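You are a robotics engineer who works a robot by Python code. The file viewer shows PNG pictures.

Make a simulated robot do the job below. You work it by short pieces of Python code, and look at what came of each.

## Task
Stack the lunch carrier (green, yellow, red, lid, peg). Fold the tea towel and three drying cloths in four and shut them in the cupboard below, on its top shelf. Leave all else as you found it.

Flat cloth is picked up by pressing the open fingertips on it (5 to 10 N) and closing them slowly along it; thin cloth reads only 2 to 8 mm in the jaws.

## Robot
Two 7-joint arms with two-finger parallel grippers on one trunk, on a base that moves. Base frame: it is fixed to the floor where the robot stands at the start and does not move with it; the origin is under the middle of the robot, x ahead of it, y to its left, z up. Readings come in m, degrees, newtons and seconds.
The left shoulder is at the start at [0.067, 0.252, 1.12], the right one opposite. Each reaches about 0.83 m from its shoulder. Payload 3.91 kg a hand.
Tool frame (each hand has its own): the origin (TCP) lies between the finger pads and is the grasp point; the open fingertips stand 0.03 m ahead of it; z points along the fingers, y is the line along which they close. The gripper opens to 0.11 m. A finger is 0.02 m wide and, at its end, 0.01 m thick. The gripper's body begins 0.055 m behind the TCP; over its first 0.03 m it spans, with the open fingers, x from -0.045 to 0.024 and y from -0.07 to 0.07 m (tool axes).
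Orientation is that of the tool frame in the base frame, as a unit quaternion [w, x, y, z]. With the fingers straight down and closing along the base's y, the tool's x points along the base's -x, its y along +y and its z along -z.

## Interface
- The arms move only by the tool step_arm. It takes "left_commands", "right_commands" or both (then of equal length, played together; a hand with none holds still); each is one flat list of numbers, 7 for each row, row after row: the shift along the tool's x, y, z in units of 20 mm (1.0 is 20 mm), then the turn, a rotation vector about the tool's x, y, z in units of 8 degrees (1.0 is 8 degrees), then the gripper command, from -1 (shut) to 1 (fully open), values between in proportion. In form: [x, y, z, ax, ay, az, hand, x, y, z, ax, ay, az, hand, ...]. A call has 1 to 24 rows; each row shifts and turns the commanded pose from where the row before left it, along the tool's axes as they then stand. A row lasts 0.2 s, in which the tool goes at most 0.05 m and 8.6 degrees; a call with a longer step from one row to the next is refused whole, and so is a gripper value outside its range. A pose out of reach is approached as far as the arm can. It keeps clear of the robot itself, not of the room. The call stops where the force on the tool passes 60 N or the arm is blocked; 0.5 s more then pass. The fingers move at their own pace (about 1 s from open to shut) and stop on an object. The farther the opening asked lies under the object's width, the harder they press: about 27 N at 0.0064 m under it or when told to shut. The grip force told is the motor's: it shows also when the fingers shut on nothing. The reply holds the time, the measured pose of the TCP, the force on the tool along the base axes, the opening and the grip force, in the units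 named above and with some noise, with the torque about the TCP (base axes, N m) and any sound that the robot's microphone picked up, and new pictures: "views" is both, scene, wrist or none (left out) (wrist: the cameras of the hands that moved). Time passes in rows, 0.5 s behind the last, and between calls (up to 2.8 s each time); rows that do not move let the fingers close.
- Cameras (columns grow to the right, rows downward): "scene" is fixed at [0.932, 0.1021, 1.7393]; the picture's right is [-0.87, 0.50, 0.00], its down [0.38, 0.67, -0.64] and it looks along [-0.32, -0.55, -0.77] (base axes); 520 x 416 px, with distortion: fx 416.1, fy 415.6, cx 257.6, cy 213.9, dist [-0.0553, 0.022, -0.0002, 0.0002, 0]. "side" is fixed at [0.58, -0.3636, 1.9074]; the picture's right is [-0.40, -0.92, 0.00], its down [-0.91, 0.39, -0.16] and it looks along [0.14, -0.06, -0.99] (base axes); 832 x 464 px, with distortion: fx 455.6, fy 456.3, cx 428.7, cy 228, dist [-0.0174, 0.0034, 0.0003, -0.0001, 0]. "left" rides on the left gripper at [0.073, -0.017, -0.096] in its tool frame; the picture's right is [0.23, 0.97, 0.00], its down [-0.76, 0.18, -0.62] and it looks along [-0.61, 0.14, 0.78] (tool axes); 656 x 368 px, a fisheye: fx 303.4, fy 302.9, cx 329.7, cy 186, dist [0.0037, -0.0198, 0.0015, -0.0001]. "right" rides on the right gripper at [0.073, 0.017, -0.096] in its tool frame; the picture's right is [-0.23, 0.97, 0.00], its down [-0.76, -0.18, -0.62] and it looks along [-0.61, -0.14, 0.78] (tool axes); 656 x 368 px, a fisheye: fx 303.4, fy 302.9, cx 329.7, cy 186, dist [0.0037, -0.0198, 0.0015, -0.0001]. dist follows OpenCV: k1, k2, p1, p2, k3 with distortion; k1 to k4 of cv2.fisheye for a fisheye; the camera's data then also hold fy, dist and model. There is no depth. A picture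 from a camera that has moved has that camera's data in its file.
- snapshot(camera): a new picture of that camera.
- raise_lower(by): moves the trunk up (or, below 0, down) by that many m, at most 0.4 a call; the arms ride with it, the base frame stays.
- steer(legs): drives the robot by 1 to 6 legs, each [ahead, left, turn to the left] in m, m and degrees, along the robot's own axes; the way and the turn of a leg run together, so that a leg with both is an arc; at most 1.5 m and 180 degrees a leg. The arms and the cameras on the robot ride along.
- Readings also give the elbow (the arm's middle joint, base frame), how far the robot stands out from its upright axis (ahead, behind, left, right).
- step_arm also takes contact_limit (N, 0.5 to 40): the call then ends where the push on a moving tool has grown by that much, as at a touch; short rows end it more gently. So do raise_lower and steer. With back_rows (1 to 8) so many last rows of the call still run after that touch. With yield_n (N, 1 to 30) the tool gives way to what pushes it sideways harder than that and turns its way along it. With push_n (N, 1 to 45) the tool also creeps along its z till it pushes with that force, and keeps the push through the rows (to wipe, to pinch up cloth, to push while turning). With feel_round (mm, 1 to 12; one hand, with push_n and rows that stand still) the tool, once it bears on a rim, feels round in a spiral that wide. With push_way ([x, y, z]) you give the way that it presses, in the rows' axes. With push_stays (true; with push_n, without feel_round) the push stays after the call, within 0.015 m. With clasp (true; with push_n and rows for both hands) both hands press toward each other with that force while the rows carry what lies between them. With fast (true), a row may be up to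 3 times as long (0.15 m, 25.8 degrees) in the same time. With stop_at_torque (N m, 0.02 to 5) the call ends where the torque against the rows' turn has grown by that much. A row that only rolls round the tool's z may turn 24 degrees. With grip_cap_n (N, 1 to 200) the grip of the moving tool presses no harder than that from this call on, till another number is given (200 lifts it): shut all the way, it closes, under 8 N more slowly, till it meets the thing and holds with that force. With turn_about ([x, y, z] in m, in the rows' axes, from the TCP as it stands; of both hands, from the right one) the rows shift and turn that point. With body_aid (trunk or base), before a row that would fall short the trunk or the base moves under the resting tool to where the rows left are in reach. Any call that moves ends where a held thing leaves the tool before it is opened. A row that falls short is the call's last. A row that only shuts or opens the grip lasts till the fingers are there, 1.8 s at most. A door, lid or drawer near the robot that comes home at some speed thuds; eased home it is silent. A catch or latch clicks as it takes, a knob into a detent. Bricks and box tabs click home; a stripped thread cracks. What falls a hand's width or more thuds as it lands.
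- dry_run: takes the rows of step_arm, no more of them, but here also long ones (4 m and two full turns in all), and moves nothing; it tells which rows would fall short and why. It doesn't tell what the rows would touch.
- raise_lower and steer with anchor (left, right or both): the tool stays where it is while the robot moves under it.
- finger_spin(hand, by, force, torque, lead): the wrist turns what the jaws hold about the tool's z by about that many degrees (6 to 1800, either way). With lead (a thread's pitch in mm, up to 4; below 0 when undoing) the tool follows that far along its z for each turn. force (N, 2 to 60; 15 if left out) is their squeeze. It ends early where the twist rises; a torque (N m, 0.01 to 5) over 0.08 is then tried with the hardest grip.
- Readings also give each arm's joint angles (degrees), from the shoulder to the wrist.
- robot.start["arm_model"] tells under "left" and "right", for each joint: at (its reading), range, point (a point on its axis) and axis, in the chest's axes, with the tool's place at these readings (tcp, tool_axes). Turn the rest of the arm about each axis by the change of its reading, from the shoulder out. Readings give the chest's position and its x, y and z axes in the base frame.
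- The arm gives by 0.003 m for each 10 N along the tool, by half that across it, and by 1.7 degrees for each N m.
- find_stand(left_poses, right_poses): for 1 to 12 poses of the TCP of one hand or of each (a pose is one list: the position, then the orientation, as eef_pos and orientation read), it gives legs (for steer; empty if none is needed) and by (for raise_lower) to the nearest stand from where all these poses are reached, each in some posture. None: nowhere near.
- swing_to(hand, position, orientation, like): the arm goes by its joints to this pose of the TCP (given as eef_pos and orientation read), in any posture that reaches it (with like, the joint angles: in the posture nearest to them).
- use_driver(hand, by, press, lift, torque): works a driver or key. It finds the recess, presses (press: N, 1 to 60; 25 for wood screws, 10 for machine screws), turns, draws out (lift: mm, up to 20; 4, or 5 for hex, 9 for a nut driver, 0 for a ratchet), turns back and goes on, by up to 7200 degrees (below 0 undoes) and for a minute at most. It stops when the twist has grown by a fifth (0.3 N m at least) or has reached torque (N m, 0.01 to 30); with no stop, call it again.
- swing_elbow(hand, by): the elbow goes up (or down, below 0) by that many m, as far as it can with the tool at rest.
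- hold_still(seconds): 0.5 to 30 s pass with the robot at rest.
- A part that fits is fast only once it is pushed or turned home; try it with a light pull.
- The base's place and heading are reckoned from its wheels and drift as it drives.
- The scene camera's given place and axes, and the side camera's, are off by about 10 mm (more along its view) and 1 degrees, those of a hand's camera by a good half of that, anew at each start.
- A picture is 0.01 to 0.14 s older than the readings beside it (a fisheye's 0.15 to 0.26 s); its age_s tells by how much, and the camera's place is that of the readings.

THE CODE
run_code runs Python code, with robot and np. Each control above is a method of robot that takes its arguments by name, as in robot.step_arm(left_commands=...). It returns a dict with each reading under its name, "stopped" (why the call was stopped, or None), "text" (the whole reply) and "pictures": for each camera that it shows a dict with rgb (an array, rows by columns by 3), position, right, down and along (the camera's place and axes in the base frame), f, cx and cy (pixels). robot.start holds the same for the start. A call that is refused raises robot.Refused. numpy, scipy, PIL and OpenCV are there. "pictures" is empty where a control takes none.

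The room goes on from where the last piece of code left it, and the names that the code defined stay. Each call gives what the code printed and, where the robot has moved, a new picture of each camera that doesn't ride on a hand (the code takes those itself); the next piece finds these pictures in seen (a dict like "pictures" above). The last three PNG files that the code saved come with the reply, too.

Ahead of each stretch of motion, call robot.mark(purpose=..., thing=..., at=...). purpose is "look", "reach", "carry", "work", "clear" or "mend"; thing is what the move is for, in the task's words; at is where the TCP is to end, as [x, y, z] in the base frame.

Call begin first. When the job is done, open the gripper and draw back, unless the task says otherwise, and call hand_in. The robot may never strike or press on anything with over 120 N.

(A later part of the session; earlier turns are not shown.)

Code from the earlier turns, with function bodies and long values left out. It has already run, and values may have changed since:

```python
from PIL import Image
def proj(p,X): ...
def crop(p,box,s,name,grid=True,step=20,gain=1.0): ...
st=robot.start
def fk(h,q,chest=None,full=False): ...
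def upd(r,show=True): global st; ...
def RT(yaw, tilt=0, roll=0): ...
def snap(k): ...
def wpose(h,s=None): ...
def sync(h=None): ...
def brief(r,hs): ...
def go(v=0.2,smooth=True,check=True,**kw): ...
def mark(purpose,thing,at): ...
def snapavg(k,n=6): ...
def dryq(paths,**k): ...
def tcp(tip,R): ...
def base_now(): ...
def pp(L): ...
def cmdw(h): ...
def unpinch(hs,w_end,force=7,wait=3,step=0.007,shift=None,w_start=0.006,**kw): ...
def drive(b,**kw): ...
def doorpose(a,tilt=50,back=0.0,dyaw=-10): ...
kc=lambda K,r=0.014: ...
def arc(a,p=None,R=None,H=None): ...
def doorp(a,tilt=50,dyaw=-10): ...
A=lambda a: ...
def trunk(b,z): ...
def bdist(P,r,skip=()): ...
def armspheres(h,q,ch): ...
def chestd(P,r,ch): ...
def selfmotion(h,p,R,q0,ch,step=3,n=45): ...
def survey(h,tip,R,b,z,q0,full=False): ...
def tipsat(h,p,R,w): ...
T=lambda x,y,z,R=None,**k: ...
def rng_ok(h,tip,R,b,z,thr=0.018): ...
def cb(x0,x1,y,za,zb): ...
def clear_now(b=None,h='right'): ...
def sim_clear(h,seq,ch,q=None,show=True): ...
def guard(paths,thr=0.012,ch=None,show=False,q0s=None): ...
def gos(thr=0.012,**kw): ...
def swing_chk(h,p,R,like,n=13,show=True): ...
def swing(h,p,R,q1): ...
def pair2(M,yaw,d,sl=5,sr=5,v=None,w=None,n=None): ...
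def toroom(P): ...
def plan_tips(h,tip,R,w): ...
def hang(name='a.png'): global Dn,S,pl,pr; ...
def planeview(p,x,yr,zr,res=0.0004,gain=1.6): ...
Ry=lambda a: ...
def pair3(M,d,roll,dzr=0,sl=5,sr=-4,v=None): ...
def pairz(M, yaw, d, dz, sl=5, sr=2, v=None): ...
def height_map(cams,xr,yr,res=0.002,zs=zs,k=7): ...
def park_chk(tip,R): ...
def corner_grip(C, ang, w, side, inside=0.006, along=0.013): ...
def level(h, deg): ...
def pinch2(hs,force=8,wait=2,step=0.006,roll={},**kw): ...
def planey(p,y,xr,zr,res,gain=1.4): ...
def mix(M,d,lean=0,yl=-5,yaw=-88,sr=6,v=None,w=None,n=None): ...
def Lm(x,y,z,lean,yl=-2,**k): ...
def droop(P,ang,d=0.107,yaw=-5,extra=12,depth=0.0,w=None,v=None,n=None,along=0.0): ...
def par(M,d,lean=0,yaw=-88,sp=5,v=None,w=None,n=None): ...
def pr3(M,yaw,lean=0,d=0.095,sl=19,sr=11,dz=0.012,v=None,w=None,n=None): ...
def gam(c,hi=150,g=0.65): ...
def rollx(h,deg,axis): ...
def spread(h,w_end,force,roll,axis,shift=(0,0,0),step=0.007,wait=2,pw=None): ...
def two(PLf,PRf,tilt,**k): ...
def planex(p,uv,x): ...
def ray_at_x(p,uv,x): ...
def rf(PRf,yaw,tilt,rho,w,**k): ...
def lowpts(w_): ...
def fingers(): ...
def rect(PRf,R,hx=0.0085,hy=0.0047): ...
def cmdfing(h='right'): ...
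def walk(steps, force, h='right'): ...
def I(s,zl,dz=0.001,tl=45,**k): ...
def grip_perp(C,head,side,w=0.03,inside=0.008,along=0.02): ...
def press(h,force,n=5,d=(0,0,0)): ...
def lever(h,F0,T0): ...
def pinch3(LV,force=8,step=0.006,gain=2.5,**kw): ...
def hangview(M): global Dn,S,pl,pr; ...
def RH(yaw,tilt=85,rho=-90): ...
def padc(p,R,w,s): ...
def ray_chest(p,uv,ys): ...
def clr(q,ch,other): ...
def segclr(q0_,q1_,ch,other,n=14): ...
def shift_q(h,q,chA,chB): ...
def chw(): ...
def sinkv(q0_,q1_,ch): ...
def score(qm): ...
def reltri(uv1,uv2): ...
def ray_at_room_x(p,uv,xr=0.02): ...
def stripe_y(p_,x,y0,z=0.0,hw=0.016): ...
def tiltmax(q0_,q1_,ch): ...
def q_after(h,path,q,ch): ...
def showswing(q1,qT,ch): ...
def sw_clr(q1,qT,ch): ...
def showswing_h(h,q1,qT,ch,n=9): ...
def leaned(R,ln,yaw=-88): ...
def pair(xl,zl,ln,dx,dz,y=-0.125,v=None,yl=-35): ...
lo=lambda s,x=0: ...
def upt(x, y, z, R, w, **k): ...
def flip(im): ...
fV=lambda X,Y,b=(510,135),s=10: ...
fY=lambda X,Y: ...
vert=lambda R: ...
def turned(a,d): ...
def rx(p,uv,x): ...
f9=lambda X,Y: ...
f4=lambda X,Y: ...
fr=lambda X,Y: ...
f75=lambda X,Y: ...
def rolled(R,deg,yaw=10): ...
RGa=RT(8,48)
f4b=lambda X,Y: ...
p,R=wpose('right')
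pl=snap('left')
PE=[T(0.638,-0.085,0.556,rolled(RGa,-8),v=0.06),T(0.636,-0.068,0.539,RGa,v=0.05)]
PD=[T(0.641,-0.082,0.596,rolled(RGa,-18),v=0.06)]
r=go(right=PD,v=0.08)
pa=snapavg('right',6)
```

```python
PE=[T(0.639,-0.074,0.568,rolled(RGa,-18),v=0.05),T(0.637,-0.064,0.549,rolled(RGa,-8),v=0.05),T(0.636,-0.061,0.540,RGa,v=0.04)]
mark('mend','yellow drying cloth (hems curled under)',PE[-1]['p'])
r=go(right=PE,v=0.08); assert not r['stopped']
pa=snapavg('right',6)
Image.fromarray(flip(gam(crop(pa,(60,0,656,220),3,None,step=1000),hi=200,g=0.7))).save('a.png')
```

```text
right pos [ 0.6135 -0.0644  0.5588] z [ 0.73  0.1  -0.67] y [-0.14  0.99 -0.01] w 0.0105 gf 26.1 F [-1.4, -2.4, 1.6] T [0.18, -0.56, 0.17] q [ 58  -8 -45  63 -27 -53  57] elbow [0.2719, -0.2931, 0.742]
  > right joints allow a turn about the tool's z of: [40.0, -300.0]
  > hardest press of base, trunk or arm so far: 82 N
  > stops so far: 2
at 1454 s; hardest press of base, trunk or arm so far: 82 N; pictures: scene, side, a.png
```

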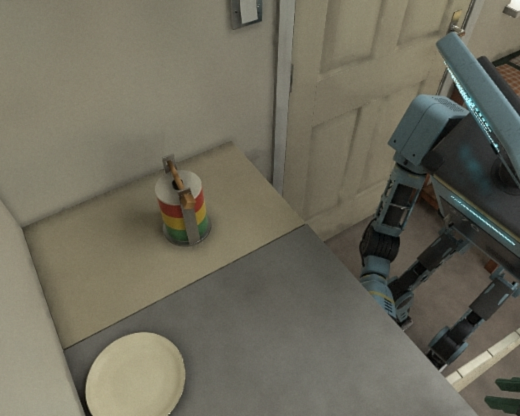

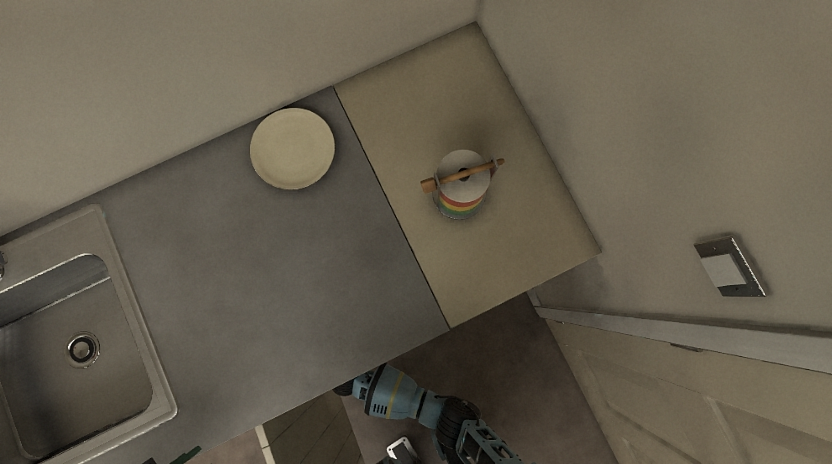

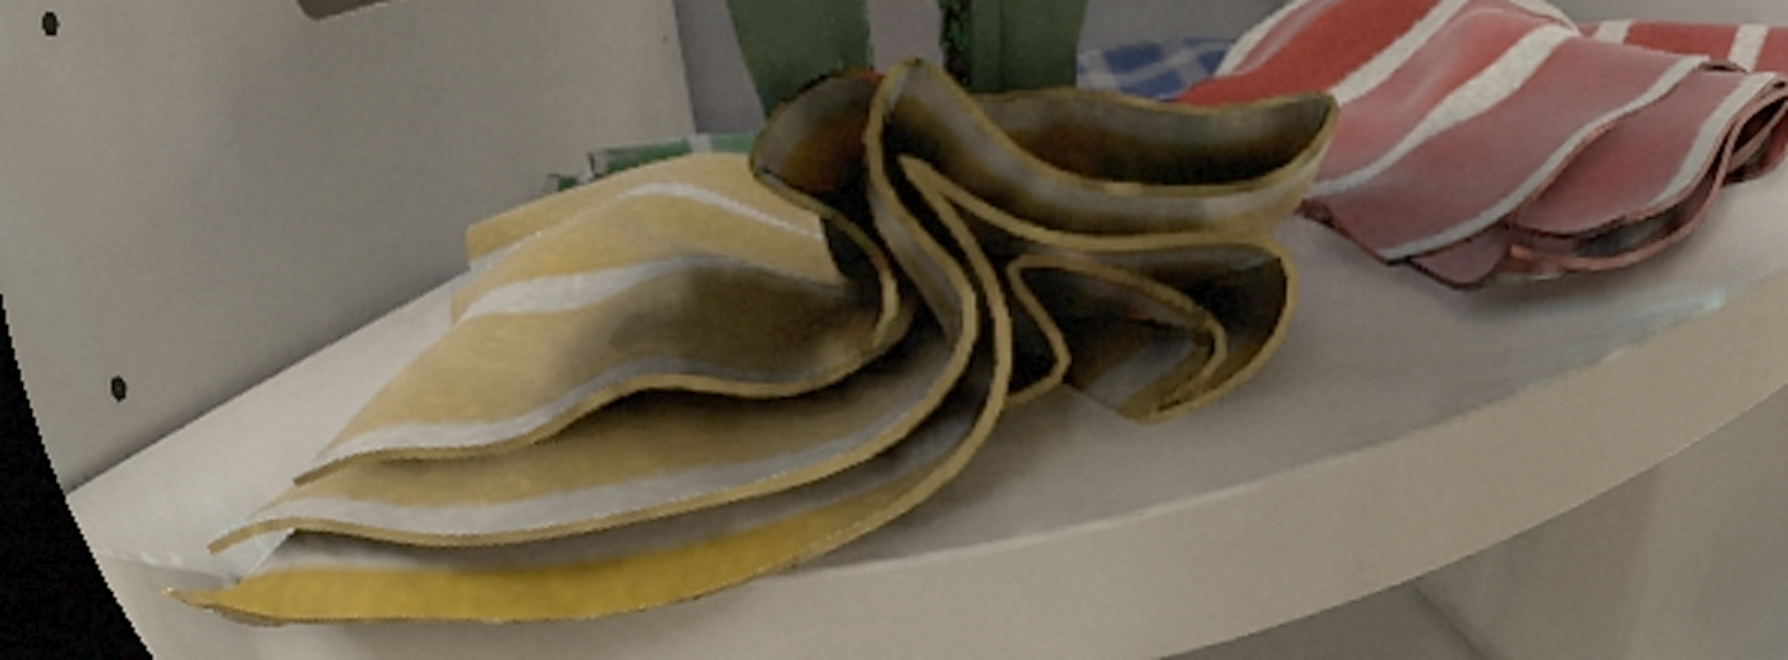

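```python
PE=[T(0.640,-0.072,0.592,rolled(RGa,-18),v=0.07),T(0.641,-0.108,0.598,rolled(RGa,-32),v=0.07),T(0.641,-0.105,0.580,rolled(RGa,-32),v=0.05),T(0.641,-0.085,0.565,rolled(RGa,-28),v=0.06)]
PF=[T(0.640,-0.065,0.552,rolled(RGa,-14),v=0.05),T(0.639,-0.056,0.540,RGa,v=0.04)]
print(guard({'right':PE+PF},0.012,ch=chw(),show=True)); print(dryq({'right':PE+PF}))
r=go(right=PE,v=0.08); assert not r['stopped']
pa=snapavg('right',6)
Image.fromarray(flip(gam(crop(pa,(60,0,656,220),3,None,step=1000),hi=200,g=0.7))).save('a.png')
```

```text
right 0 [ 0.617 -0.069  0.611] min 0.048 lwall13 [ 61  -9 -49  66 -33 -70  48] elbow [ 0.29 -0.3   0.75] err 0.000
   right 1 [ 0.617 -0.101  0.615] min 0.059 lwall13 [ 62  -7 -52  66 -38 -76  42] elbow [ 0.29 -0.31  0.75] err 0.000
   right 2 [ 0.617 -0.098  0.597] min 0.063 door10 [ 62  -9 -53  61 -39 -74  45] elbow [ 0.29 -0.3   0.75] err 0.000
   right 3 [ 0.617 -0.079  0.582] min 0.051 door10 [ 63 -11 -52  55 -39 -70  50] elbow [ 0.29 -0.29  0.76] err 0.000
   right 4 [ 0.617 -0.063  0.571] min 0.046 lwall13 [ 61 -11 -49  58 -33 -62  55] elbow [ 0.29 -0.29  0.76] err 0.000
   right 5 [ 0.617 -0.059  0.56 ] min 0.050 lwall13 [ 59  -8 -45  61 -27 -53  58] elbow [ 0.28 -0.31  0.75] err 0.000
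(np.float64(0.046052345386977535), 'right4lwall13')
every row is in reach
right pos [ 0.6164 -0.0797  0.5778] z [ 0.78 -0.21 -0.59] y [-0.12  0.87 -0.48] w 0.0101 gf 25.2 F [-1.0, -2.9, -3.2] T [0.11, -0.44, 0.34] q [ 63 -12 -51  55 -39 -70  49] elbow [0.2881, -0.2639, 0.7611]
  > right joints allow a turn about the tool's z of: [50.0, -270.0]
  > hardest press of base, trunk or arm so far: 82 N
  > stops so far: 2
at 1457 s; hardest press of base, trunk or arm so far: 82 N; pictures: scene, side, a.png
```

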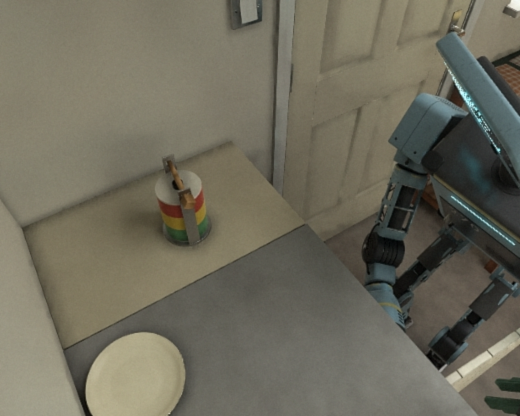

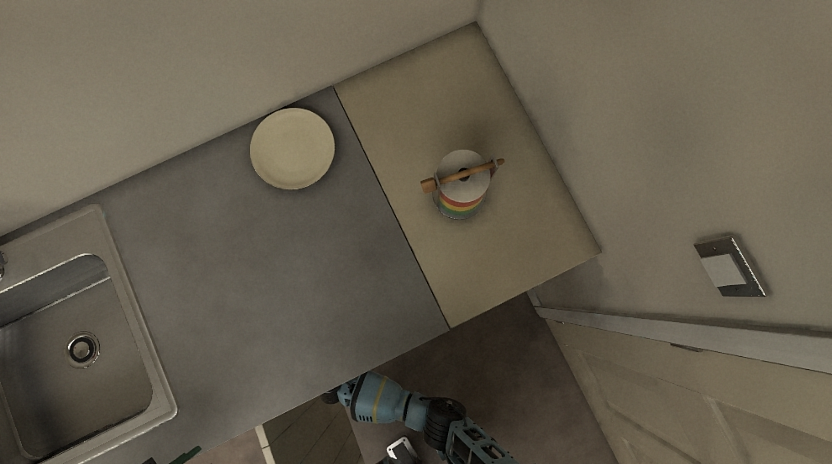

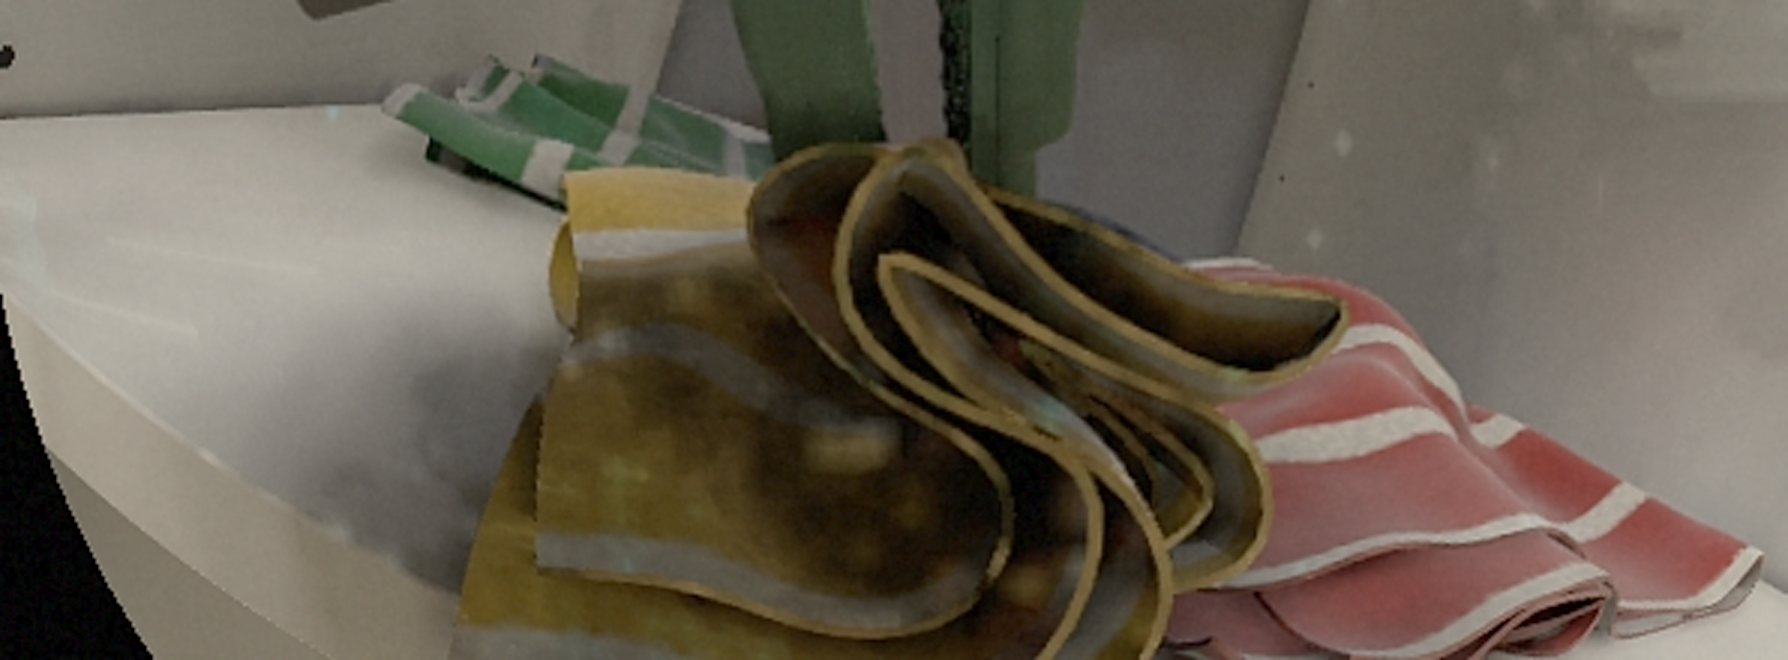

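```python
PE=[T(0.641,-0.085,0.612,rolled(RT(8,46),-8),v=0.07),T(0.642,-0.088,0.598,rolled(RT(8,38),-8),v=0.05)]
PF=[T(0.643,-0.085,0.570,rolled(RT(8,33),-8),v=0.05),T(0.641,-0.066,0.553,rolled(RT(8,37),-6),v=0.05),T(0.639,-0.056,0.540,RGa,v=0.04)]
print(guard({'right':PE+PF},0.012,ch=chw(),show=True)); print(dryq({'right':PE+PF}))
r=go(right=PE,v=0.08); assert not r['stopped'] and 'leant' not in r['text']
pa=snapavg('right',6)
Image.fromarray(flip(gam(crop(pa,(120,0,600,220),4,None,step=1000),hi=200,g=0.7))).save('a.png')
```

```text
right 0 [ 0.619 -0.085  0.633] min 0.049 counter10 [ 58  -7 -42  77 -25 -69  43] elbow [ 0.28 -0.32  0.74] err 0.000
   right 1 [ 0.623 -0.087  0.621] min 0.043 counter10 [ 61  -9 -39  72 -19 -73  39] elbow [ 0.29 -0.31  0.75] err 0.000
   right 2 [ 0.626 -0.084  0.595] min 0.048 counter8 [ 63 -11 -38  64 -17 -72  39] elbow [ 0.3  -0.29  0.76] err 0.000
   right 3 [ 0.623 -0.066  0.577] min 0.054 lwall13 [ 62 -12 -40  60 -20 -65  44] elbow [ 0.29 -0.29  0.76] err 0.000
   right 4 [ 0.617 -0.059  0.56 ] min 0.055 lwall13 [ 57 -10 -42  61 -29 -52  56] elbow [ 0.27 -0.3   0.74] err 0.000
(np.float64(0.04300216638631288), 'right1counter10')
every row is in reach
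right pos [ 0.6226 -0.088   0.6177] z [ 0.62 -0.03 -0.78] y [-0.14  0.98 -0.15] w 0.0104 gf 26.1 F [-1.6, -2.0, -2.8] T [0.18, -0.39, 0.19] q [ 62  -8 -40  72 -18 -74  40] elbow [0.292, -0.2889, 0.7551]
  > right joints allow a turn about the tool's z of: [40.0, -280.0]
  > hardest press of base, trunk or arm so far: 82 N
  > stops so far: 2
at 1459 s; hardest press of base, trunk or arm so far: 82 N; pictures: scene, side, a.png
```

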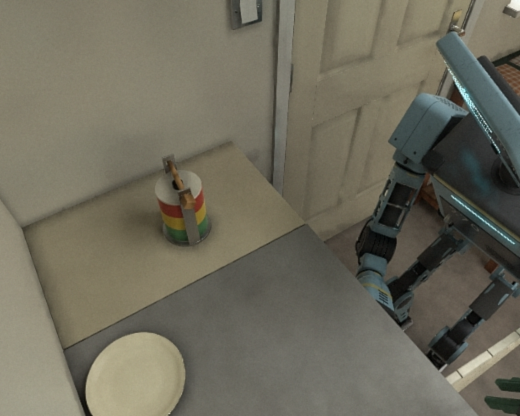

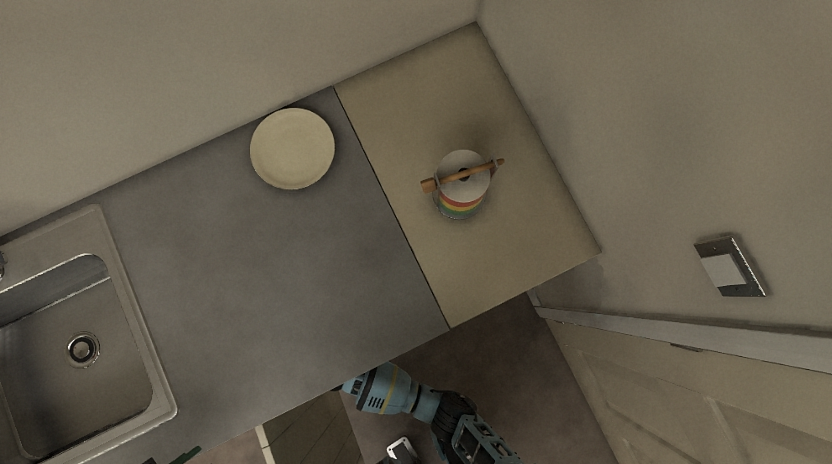

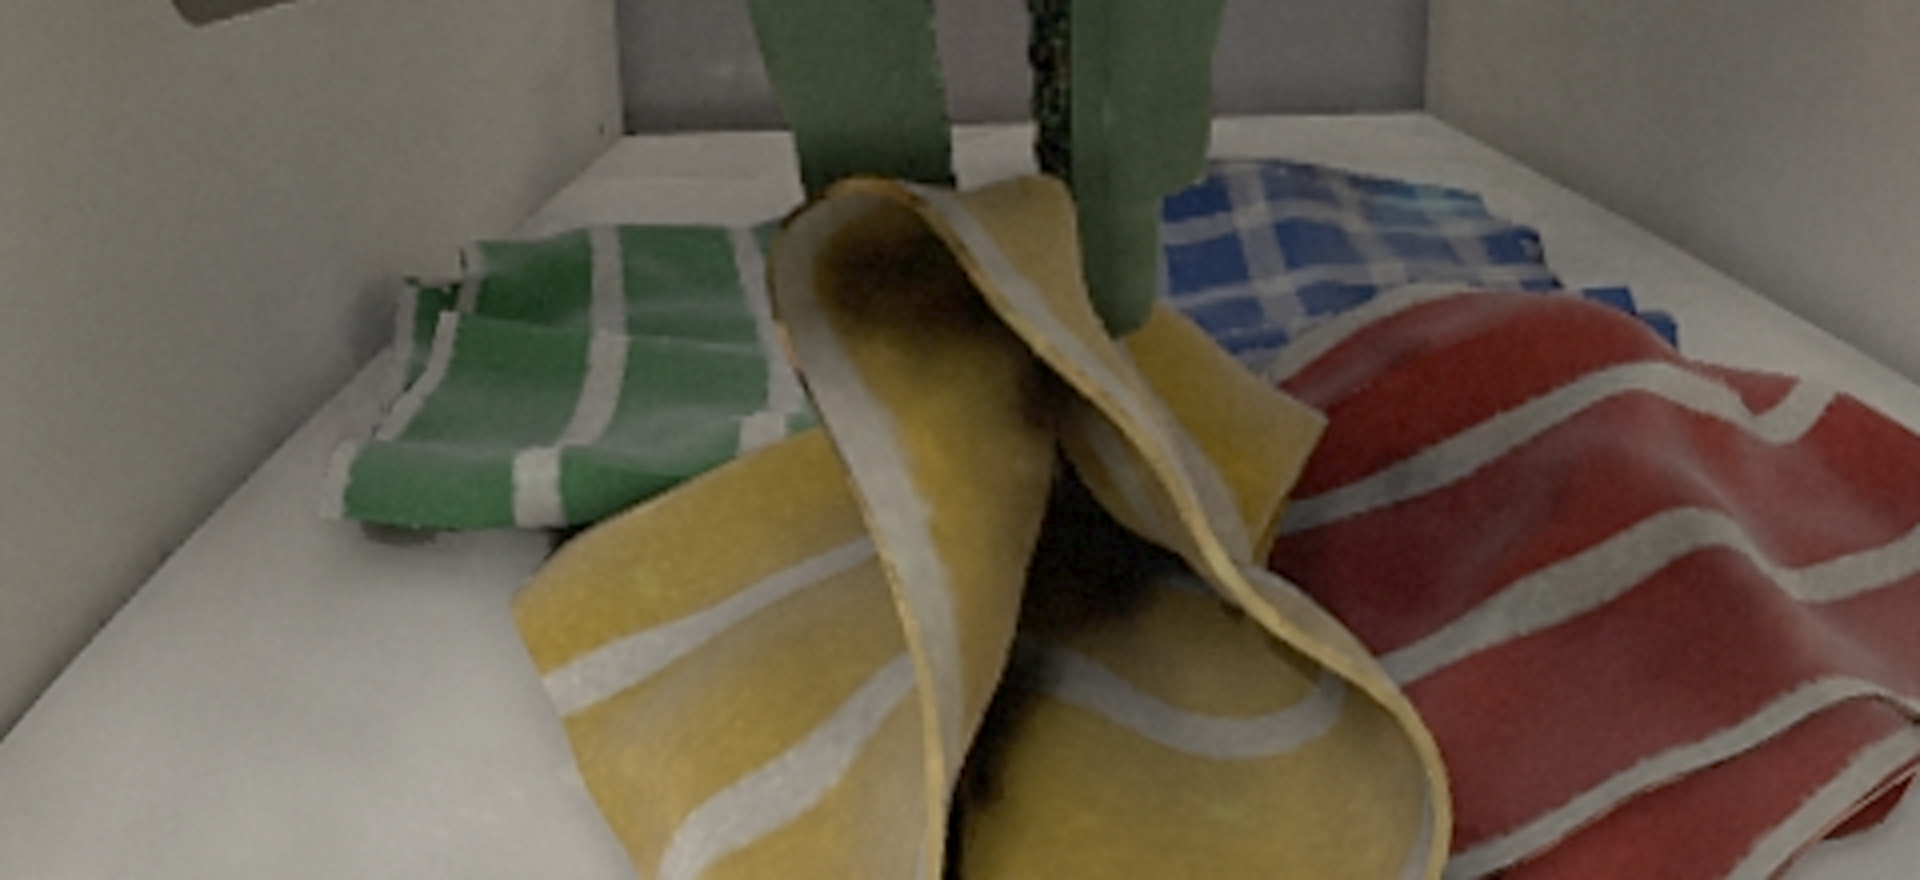

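```python
RGb=RT(8,50)
PE=[T(0.625,-0.065,0.625,rolled(RT(8,46),0),v=0.07),T(0.588,-0.02,0.645,rolled(RGb,12),v=0.08)]
print(guard({'right':PE},0.012,ch=chw(),show=True)); print(dryq({'right':PE}))
r=go(right=PE,v=0.08); assert not r['stopped'] and 'leant' not in r['text']
pa=snapavg('right',6)
Image.fromarray(flip(gam(crop(pa,(120,0,600,220),4,None,step=1000),hi=200,g=0.7))).save('a.png')
```

```text
right 0 [ 0.604 -0.068  0.646] min 0.035 counter10 [ 56  -7 -42  82 -21 -69  45] elbow [ 0.27 -0.32  0.74] err 0.000
   right 1 [ 0.566 -0.027  0.664] min 0.035 lwall13 [ 50  -9 -43  88 -24 -64  52] elbow [ 0.24 -0.31  0.73] err 0.000
(np.float64(0.03490554918241231), 'right1lwall13')
every row is in reach
right pos [ 0.5665 -0.0277  0.6603] z [ 0.73  0.23 -0.64] y [-0.13  0.97  0.2 ] w 0.0104 gf 25.9 F [-2.1, -1.6, -3.2] T [0.23, -0.48, 0.11] q [ 51  -9 -43  88 -23 -64  52] elbow [0.236, -0.291, 0.7279]
  > right joints allow a turn about the tool's z of: [10.0, -320.0]
  > hardest press of base, trunk or arm so far: 82 N
  > stops so far: 2
at 1462 s; hardest press of base, trunk or arm so far: 82 N; pictures: scene, side, a.png
```

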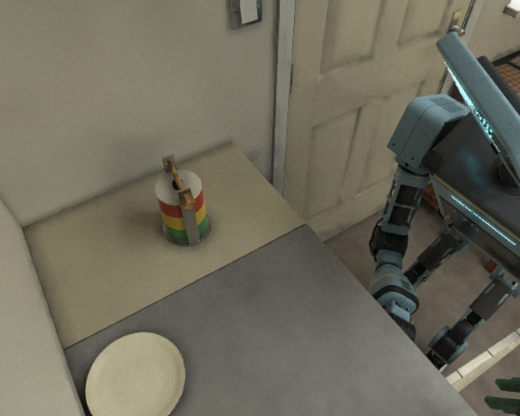

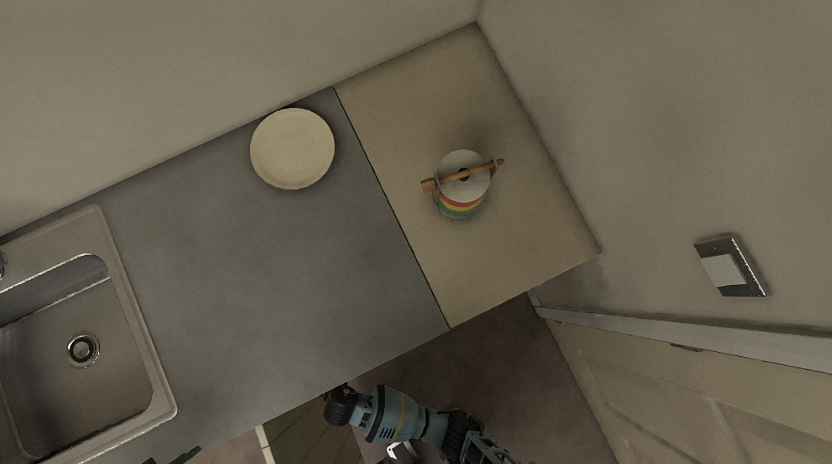

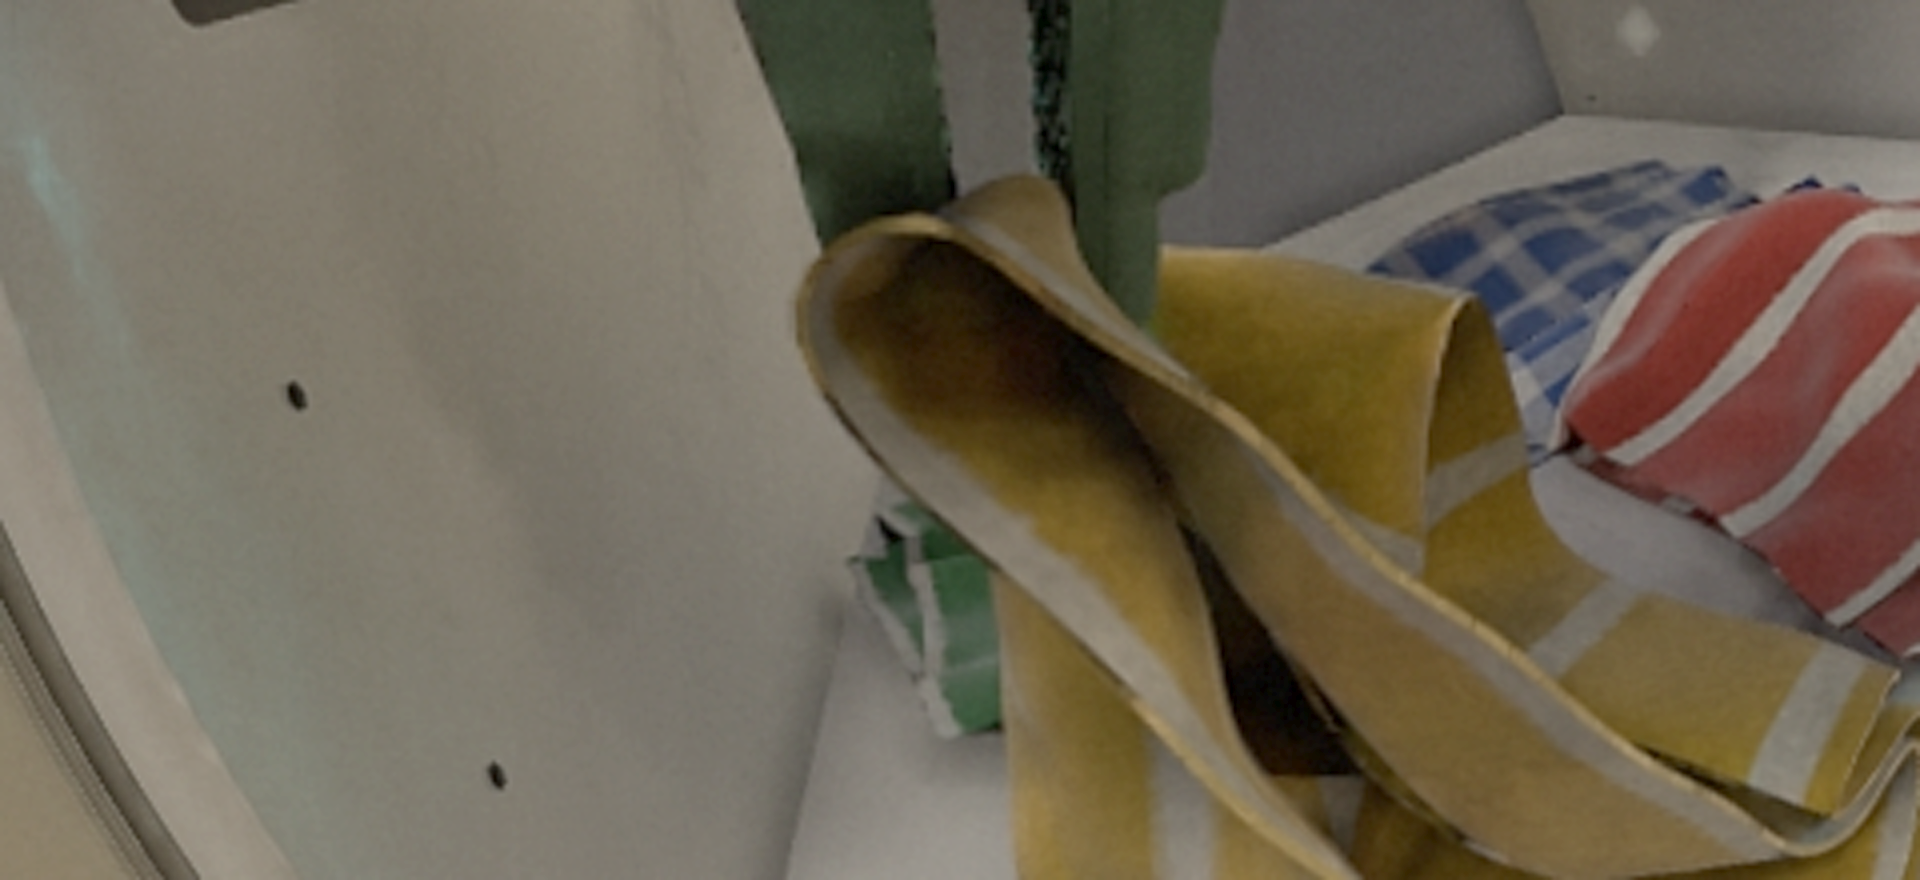

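```python
PO=[T(0.52,-0.025,0.66,RT(10,48),v=0.1),T(0.44,-0.05,0.675,RT(14,44),v=0.12),T(0.395,-0.10,0.69,RT(15,42))]
print(guard({'right':PO},0.02,ch=chw(),show=True)); t_=dryq({'right':PO}); print(t_); assert 'every row' in t_
mark('mend','yellow drying cloth (opened, to be refolded)',PO[-1]['p'])
r=go(right=PO,v=0.15); assert not r['stopped'] and 'leant' not in r['text']
pa=snapavg('right',6); D1=snapavg('side',4)
Image.fromarray(flip(gam(crop(pa,(60,0,600,220),3.5,None,step=1000),hi=210,g=0.8))).save('a.png')
Image.fromarray(gam(crop(D1,(310,350,430,460),7,None,step=1000),hi=150,g=0.8)).save('b.png')
```

```text
right 0 [ 0.498 -0.029  0.68 ] min 0.030 door13 [ 46  -9 -51  97 -31 -79  46] elbow [ 0.21 -0.31  0.72] err 0.000
   right 1 [ 0.42  -0.055  0.697] min 0.044 door13 [ 38  -5 -56 114 -31 -88  41] elbow [ 0.17 -0.34  0.71] err 0.000
   right 2 [ 0.376 -0.105  0.712] min 0.081 door13 [ 32   2 -57 128 -31 -94  38] elbow [ 0.14 -0.38  0.7 ] err 0.000
(np.float64(0.03040892403917237), 'right0door13')
every row is in reach
right pos [ 0.3762 -0.1045  0.7108] z [ 0.64  0.16 -0.75] y [-0.25  0.97 -0.  ] w 0.0104 gf 25.5 F [-1.7, -1.7, -3.0] T [0.24, -0.4, 0.13] q [ 33   1 -58 127 -31 -95  38] elbow [0.137, -0.3579, 0.6997]
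  > right joints allow a turn about the tool's z of: [30.0, -320.0]
  > hardest press of base, trunk or arm so far: 82 N
  > stops so far: 2
at 1465 s; hardest press of base, trunk or arm so far: 82 N; pictures: scene, side, a.png, b.png
```

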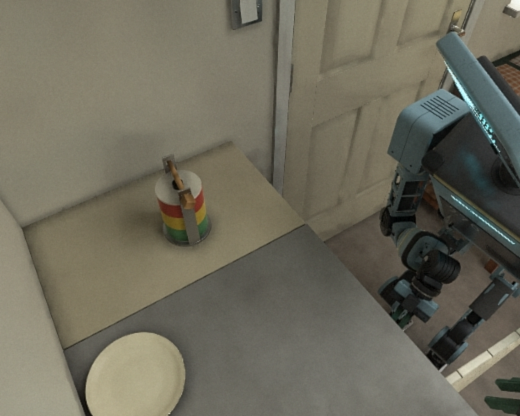

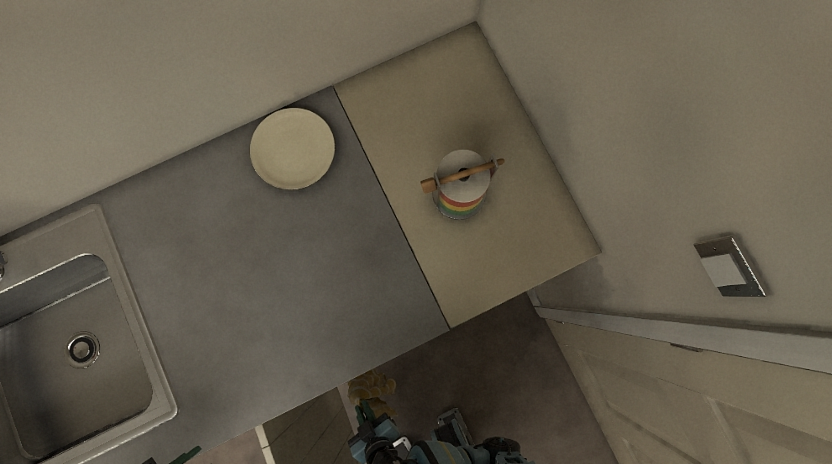

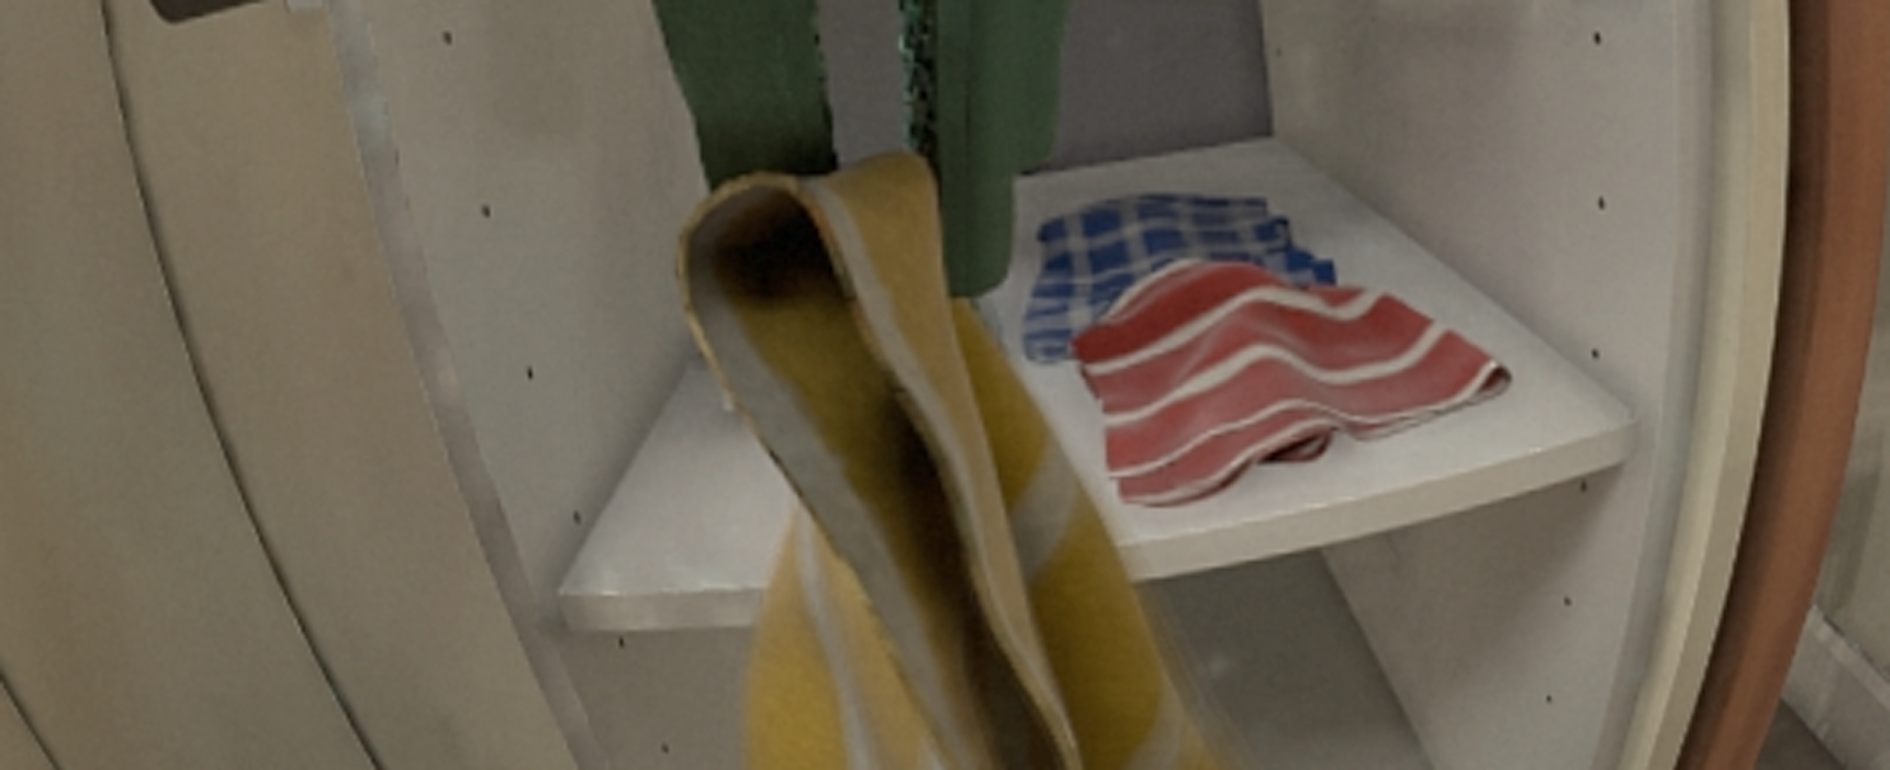

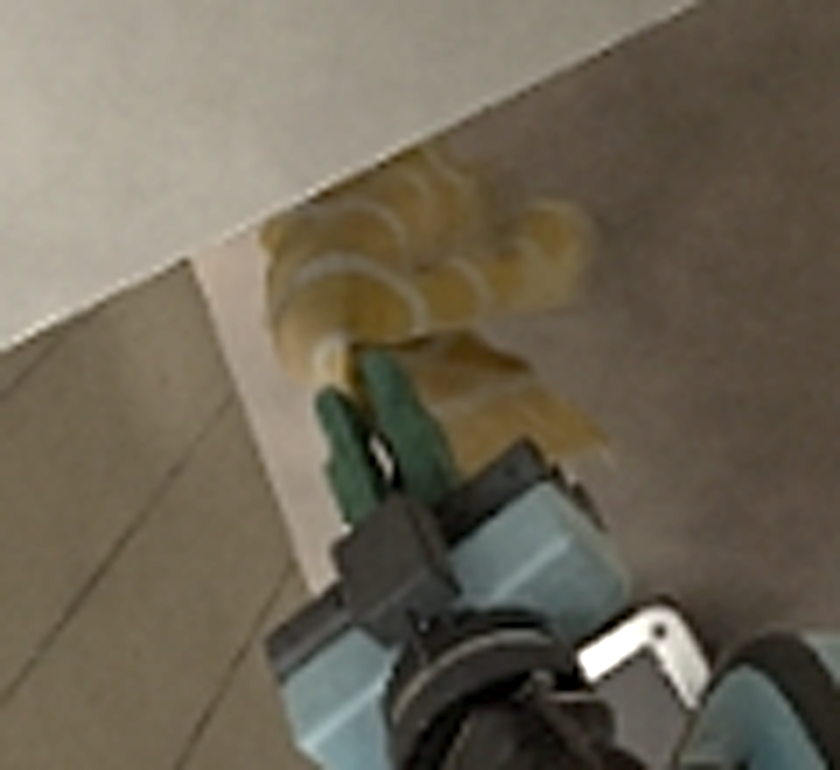

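```python
dz=float(1.212-chw()[0][2]); chU=trunk(base_now(),1.212)
for h in ('left','right'):
    q2=shift_q(h,np.array(st[h+'_joint angles']),chw(),chU); d_=bdist(*armspheres(h,q2,chU)); print(h,q2.round(),d_); assert d_[0]>0.02
mark('mend','yellow drying cloth (opened, to be refolded)',wpose('right')[0]+[0,0,dz])
r=robot.raise_lower(by=dz); upd(r,False); sync(); print('leant' in r['text'], r['stopped'], chw()[0]); brief(r,['right','left'])
for tipR,RtR in (((0.32,-0.16,1.10),RT(92,11)),((0.34,-0.16,1.10),RT(60,20))):
    QR=selfmotion('right',tcp(tipR,RtR),RtR,np.array([114,30,-90,115,100,-85,-10.]),chw(),step=2,n=30)
    qTR=min(QR,key=lambda q:abs(q[2]+85)); print(qTR.round()); showswing_h('right',np.array(st['right_joint angles']),qTR,chw())
```

```text
left [  91.   48.  -36.  101.  101. -108.  -27.] (np.float64(0.24922699337586254), 'door0')
right [ 25.   3. -56. 123. -24. -95.  41.] (np.float64(0.10806506053514528), 'counter14')
False None [ 0.0436 -0.1524  1.2118]
right pos [ 0.3756 -0.1048  0.8768] z [ 0.64  0.17 -0.75] y [-0.25  0.97 -0.  ] w 0.0104 gf 26.5 F [-2.0, -1.5, -2.8] T [0.21, -0.41, 0.1] q [ 25   3 -56 123 -24 -95  41] elbow [0.1419, -0.367, 0.875]
left pos [0.459  0.1613 1.1923] z [ 0.13 -0.45 -0.88] y [ 0.96  0.29 -0.01] w 0.0301 gf 0.1 F [0.3, -1.5, 0.1] T [0.16, 0.04, 0.05] q [  88   45  -30  101   98 -112  -26] elbow [0.2349, 0.371, 1.143]
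  > hardest press of base, trunk or arm so far: 82 N
  > stops so far: 2
[128.  29. -85. 131. 108. -79.  17.]
  0.00 [ 0.38 -0.1   0.88] [ 0.64  0.17 -0.75] elbow [ 0.14 -0.38  0.88] 0.057 counter15
  0.12 [ 0.39 -0.07  0.92] [ 0.6   0.36 -0.72] elbow [ 0.22 -0.39  0.89] 0.042 counter15
  0.25 [ 0.39 -0.05  0.95] [ 0.51  0.49 -0.71] elbow [ 0.28 -0.4   0.93] 0.047 counter15
  0.38 [ 0.39 -0.04  0.98] [ 0.4   0.55 -0.73] elbow [ 0.34 -0.42  0.98] 0.067 counter15
  0.50 [ 0.38 -0.05  1.01] [ 0.3   0.54 -0.79] elbow [ 0.38 -0.43  1.04] 0.092 counter15
  0.62 [ 0.37 -0.07  1.03] [ 0.21  0.48 -0.85] elbow [ 0.41 -0.45  1.1 ] 0.117 counter15
  0.75 [ 0.36 -0.1   1.06] [ 0.13  0.39 -0.91] elbow [ 0.42 -0.46  1.17] 0.146 counter15
  0.88 [ 0.34 -0.13  1.09] [ 0.06  0.28 -0.96] elbow [ 0.42 -0.48  1.24] 0.182 counter15
  1.00 [ 0.32 -0.17  1.13] [-0.01  0.19 -0.98] elbow [ 0.4  -0.5   1.31] 0.171 frame4
[128.  33. -86. 137.  96. -76.  54.]
  0.00 [ 0.38 -0.1   0.88] [ 0.64  0.17 -0.75] elbow [ 0.14 -0.38  0.88] 0.057 counter15
  0.12 [ 0.39 -0.07  0.92] [ 0.63  0.36 -0.69] elbow [ 0.22 -0.4   0.9 ] 0.038 counter15
  0.25 [ 0.4  -0.05  0.96] [ 0.56  0.49 -0.66] elbow [ 0.28 -0.41  0.93] 0.046 counter15
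  0.38 [ 0.39 -0.05  1.  ] [ 0.47  0.57 -0.67] elbow [ 0.34 -0.42  0.98] 0.071 counter15
  0.50 [ 0.39 -0.05  1.02] [ 0.39  0.58 -0.71] elbow [ 0.38 -0.44  1.04] 0.098 counter15
  0.62 [ 0.38 -0.07  1.05] [ 0.31  0.55 -0.78] elbow [ 0.41 -0.46  1.11] 0.123 counter15
  0.75 [ 0.37 -0.1   1.07] [ 0.26  0.47 -0.84] elbow [ 0.42 -0.48  1.18] 0.149 counter15
  0.88 [ 0.35 -0.13  1.1 ] [ 0.21  0.38 -0.9 ] elbow [ 0.41 -0.5   1.24] 0.172 frame4
  1.00 [ 0.33 -0.17  1.13] [ 0.17  0.3  -0.94] elbow [ 0.39 -0.52  1.31] 0.152 frame4
at 1468 s; hardest press of base, trunk or arm so far: 82 N; pictures: scene, side
```

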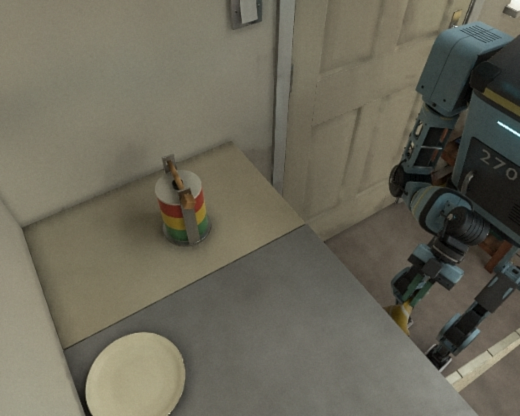

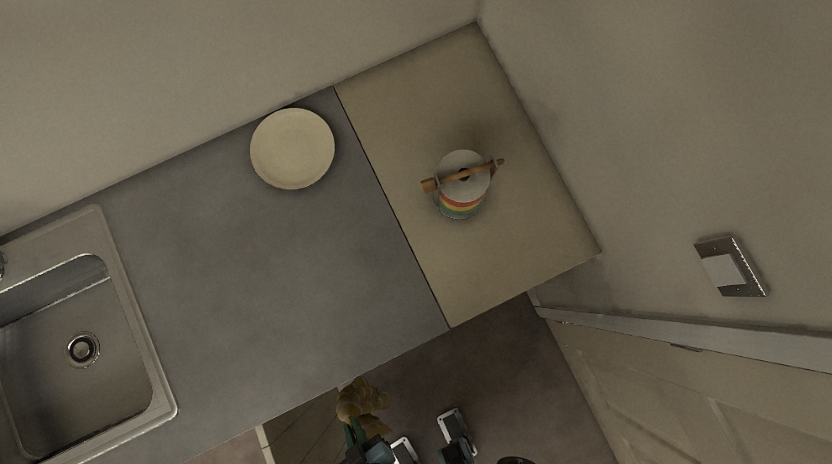

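```python
tipR,RtR=(0.335,-0.17,1.12),RT(92,11)
QR=selfmotion('right',tcp(tipR,RtR),RtR,np.array([124,30,-85,125,105,-80,10.]),chw(),step=2,n=30); qTR=min(QR,key=lambda q:abs(q[2]+82)); print(qTR.round())
assert showswing_h('right',np.array(st['right_joint angles']),qTR,chw(),9)>0.03
tipL,RtL=(0.46,0.10,1.08),RT(-90,12)
QL=selfmotion('left',tcp(tipL,RtL),RtL,np.array([116,48,-86,98,104,-86,-36.]),chw(),step=2,n=30); qTL=min(QL,key=lambda q:abs(q[2]+82)); print(qTL.round())
assert showswing_h('left',np.array(st['left_joint angles']),qTL,chw(),4)>0.03
mark('mend','yellow drying cloth (opened, to be refolded)',tcp(tipR,RtR))
r=swing('right',tcp(tipR,RtR),RtR,qTR)
r=swing('left',tcp(tipL,RtL),RtL,qTL)
S0=snapavg('scene',3); D0=snapavg('side',3); pl0=snap('left')
bW=(0.178,-0.158,4.5); chW=trunk(bW,1.212)
for h in('left','right'): print(h,bdist(*armspheres(h,np.array(st[h+'_joint angles']),chW)),fk(h,np.array(st[h+'_joint angles']),chW)[0].round(3))
u=proj(S0,np.array([[0.34,-0.17,0.98]]))[0].astype(int); x0=min(u[0]-70,380); y0=min(u[1]-70,276)
Image.fromarray(np.hstack([crop(S0,(x0,y0,x0+140,y0+140),5,None,gain=1.8),crop(pl0,(0,0,350,350),2,None,gain=1.4,step=50)])).save('a.png')
```

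```text
[127.  32. -82. 128. 111. -83.  13.]
  0.00 [ 0.38 -0.1   0.88] [ 0.64  0.17 -0.75] elbow [ 0.14 -0.38  0.88] 0.057 counter15
  0.12 [ 0.39 -0.07  0.91] [ 0.6   0.35 -0.73] elbow [ 0.22 -0.4   0.9 ] 0.040 counter15
  0.25 [ 0.4  -0.05  0.95] [ 0.51  0.46 -0.73] elbow [ 0.28 -0.41  0.93] 0.039 counter15
  0.38 [ 0.4  -0.05  0.98] [ 0.41  0.51 -0.76] elbow [ 0.34 -0.42  0.98] 0.055 counter15
  0.50 [ 0.39 -0.06  1.01] [ 0.31  0.5  -0.81] elbow [ 0.38 -0.44  1.04] 0.078 counter15
  0.62 [ 0.39 -0.08  1.04] [ 0.22  0.44 -0.87] elbow [ 0.41 -0.45  1.11] 0.106 counter15
  0.75 [ 0.38 -0.11  1.07] [ 0.15  0.35 -0.92] elbow [ 0.42 -0.47  1.17] 0.140 counter15
  0.88 [ 0.36 -0.14  1.11] [ 0.07  0.26 -0.96] elbow [ 0.41 -0.49  1.24] 0.178 frame4
  1.00 [ 0.34 -0.18  1.15] [-0.01  0.19 -0.98] elbow [ 0.39 -0.51  1.3 ] 0.159 frame4
[115.  48. -83. 104. 105. -91. -39.]
  0.00 [0.46 0.16 1.19] [ 0.13 -0.45 -0.88] elbow [0.24 0.35 1.14] 0.230 counter15
  0.33 [0.46 0.12 1.17] [ 0.08 -0.37 -0.92] elbow [0.25 0.35 1.18] 0.210 counter15
  0.67 [0.46 0.11 1.14] [ 0.04 -0.29 -0.96] elbow [0.25 0.35 1.21] 0.181 counter15
  1.00 [0.46 0.11 1.11] [-0.   -0.21 -0.98] elbow [0.24 0.36 1.24] 0.147 counter15
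right pos [ 0.3355 -0.1759  1.1497] z [-0.01  0.19 -0.98] y [-1.   -0.04  0.  ] w 0.0027 gf 4.3 F [-0.5, -0.5, -0.4] T [0.06, -0.07, -0.01] q [125  31 -80 128 110 -85  14] elbow [0.392, -0.493, 1.2971]
  > hardest press of base, trunk or arm so far: 82 N
  > stops so far: 2
left pos [0.4597 0.1063 1.1091] z [ 0.   -0.2  -0.98] y [1. 0. 0.] w 0.0301 gf 0.1 F [0.3, -0.9, -0.9] T [0.08, 0.04, 0.0] q [112  48 -80 105 103 -93 -39] elbow [0.239, 0.375, 1.2258]
  > hardest press of base, trunk or arm so far: 82 N
  > stops so far: 2
left (np.float64(0.23639039721820967), 'counter13') [0.628 0.083 1.102]
right (np.float64(0.1448339077244162), 'frame4') [ 0.492 -0.192  1.148]
at 1476 s; hardest press of base, trunk or arm so far: 82 N; pictures: scene, side, a.png
```

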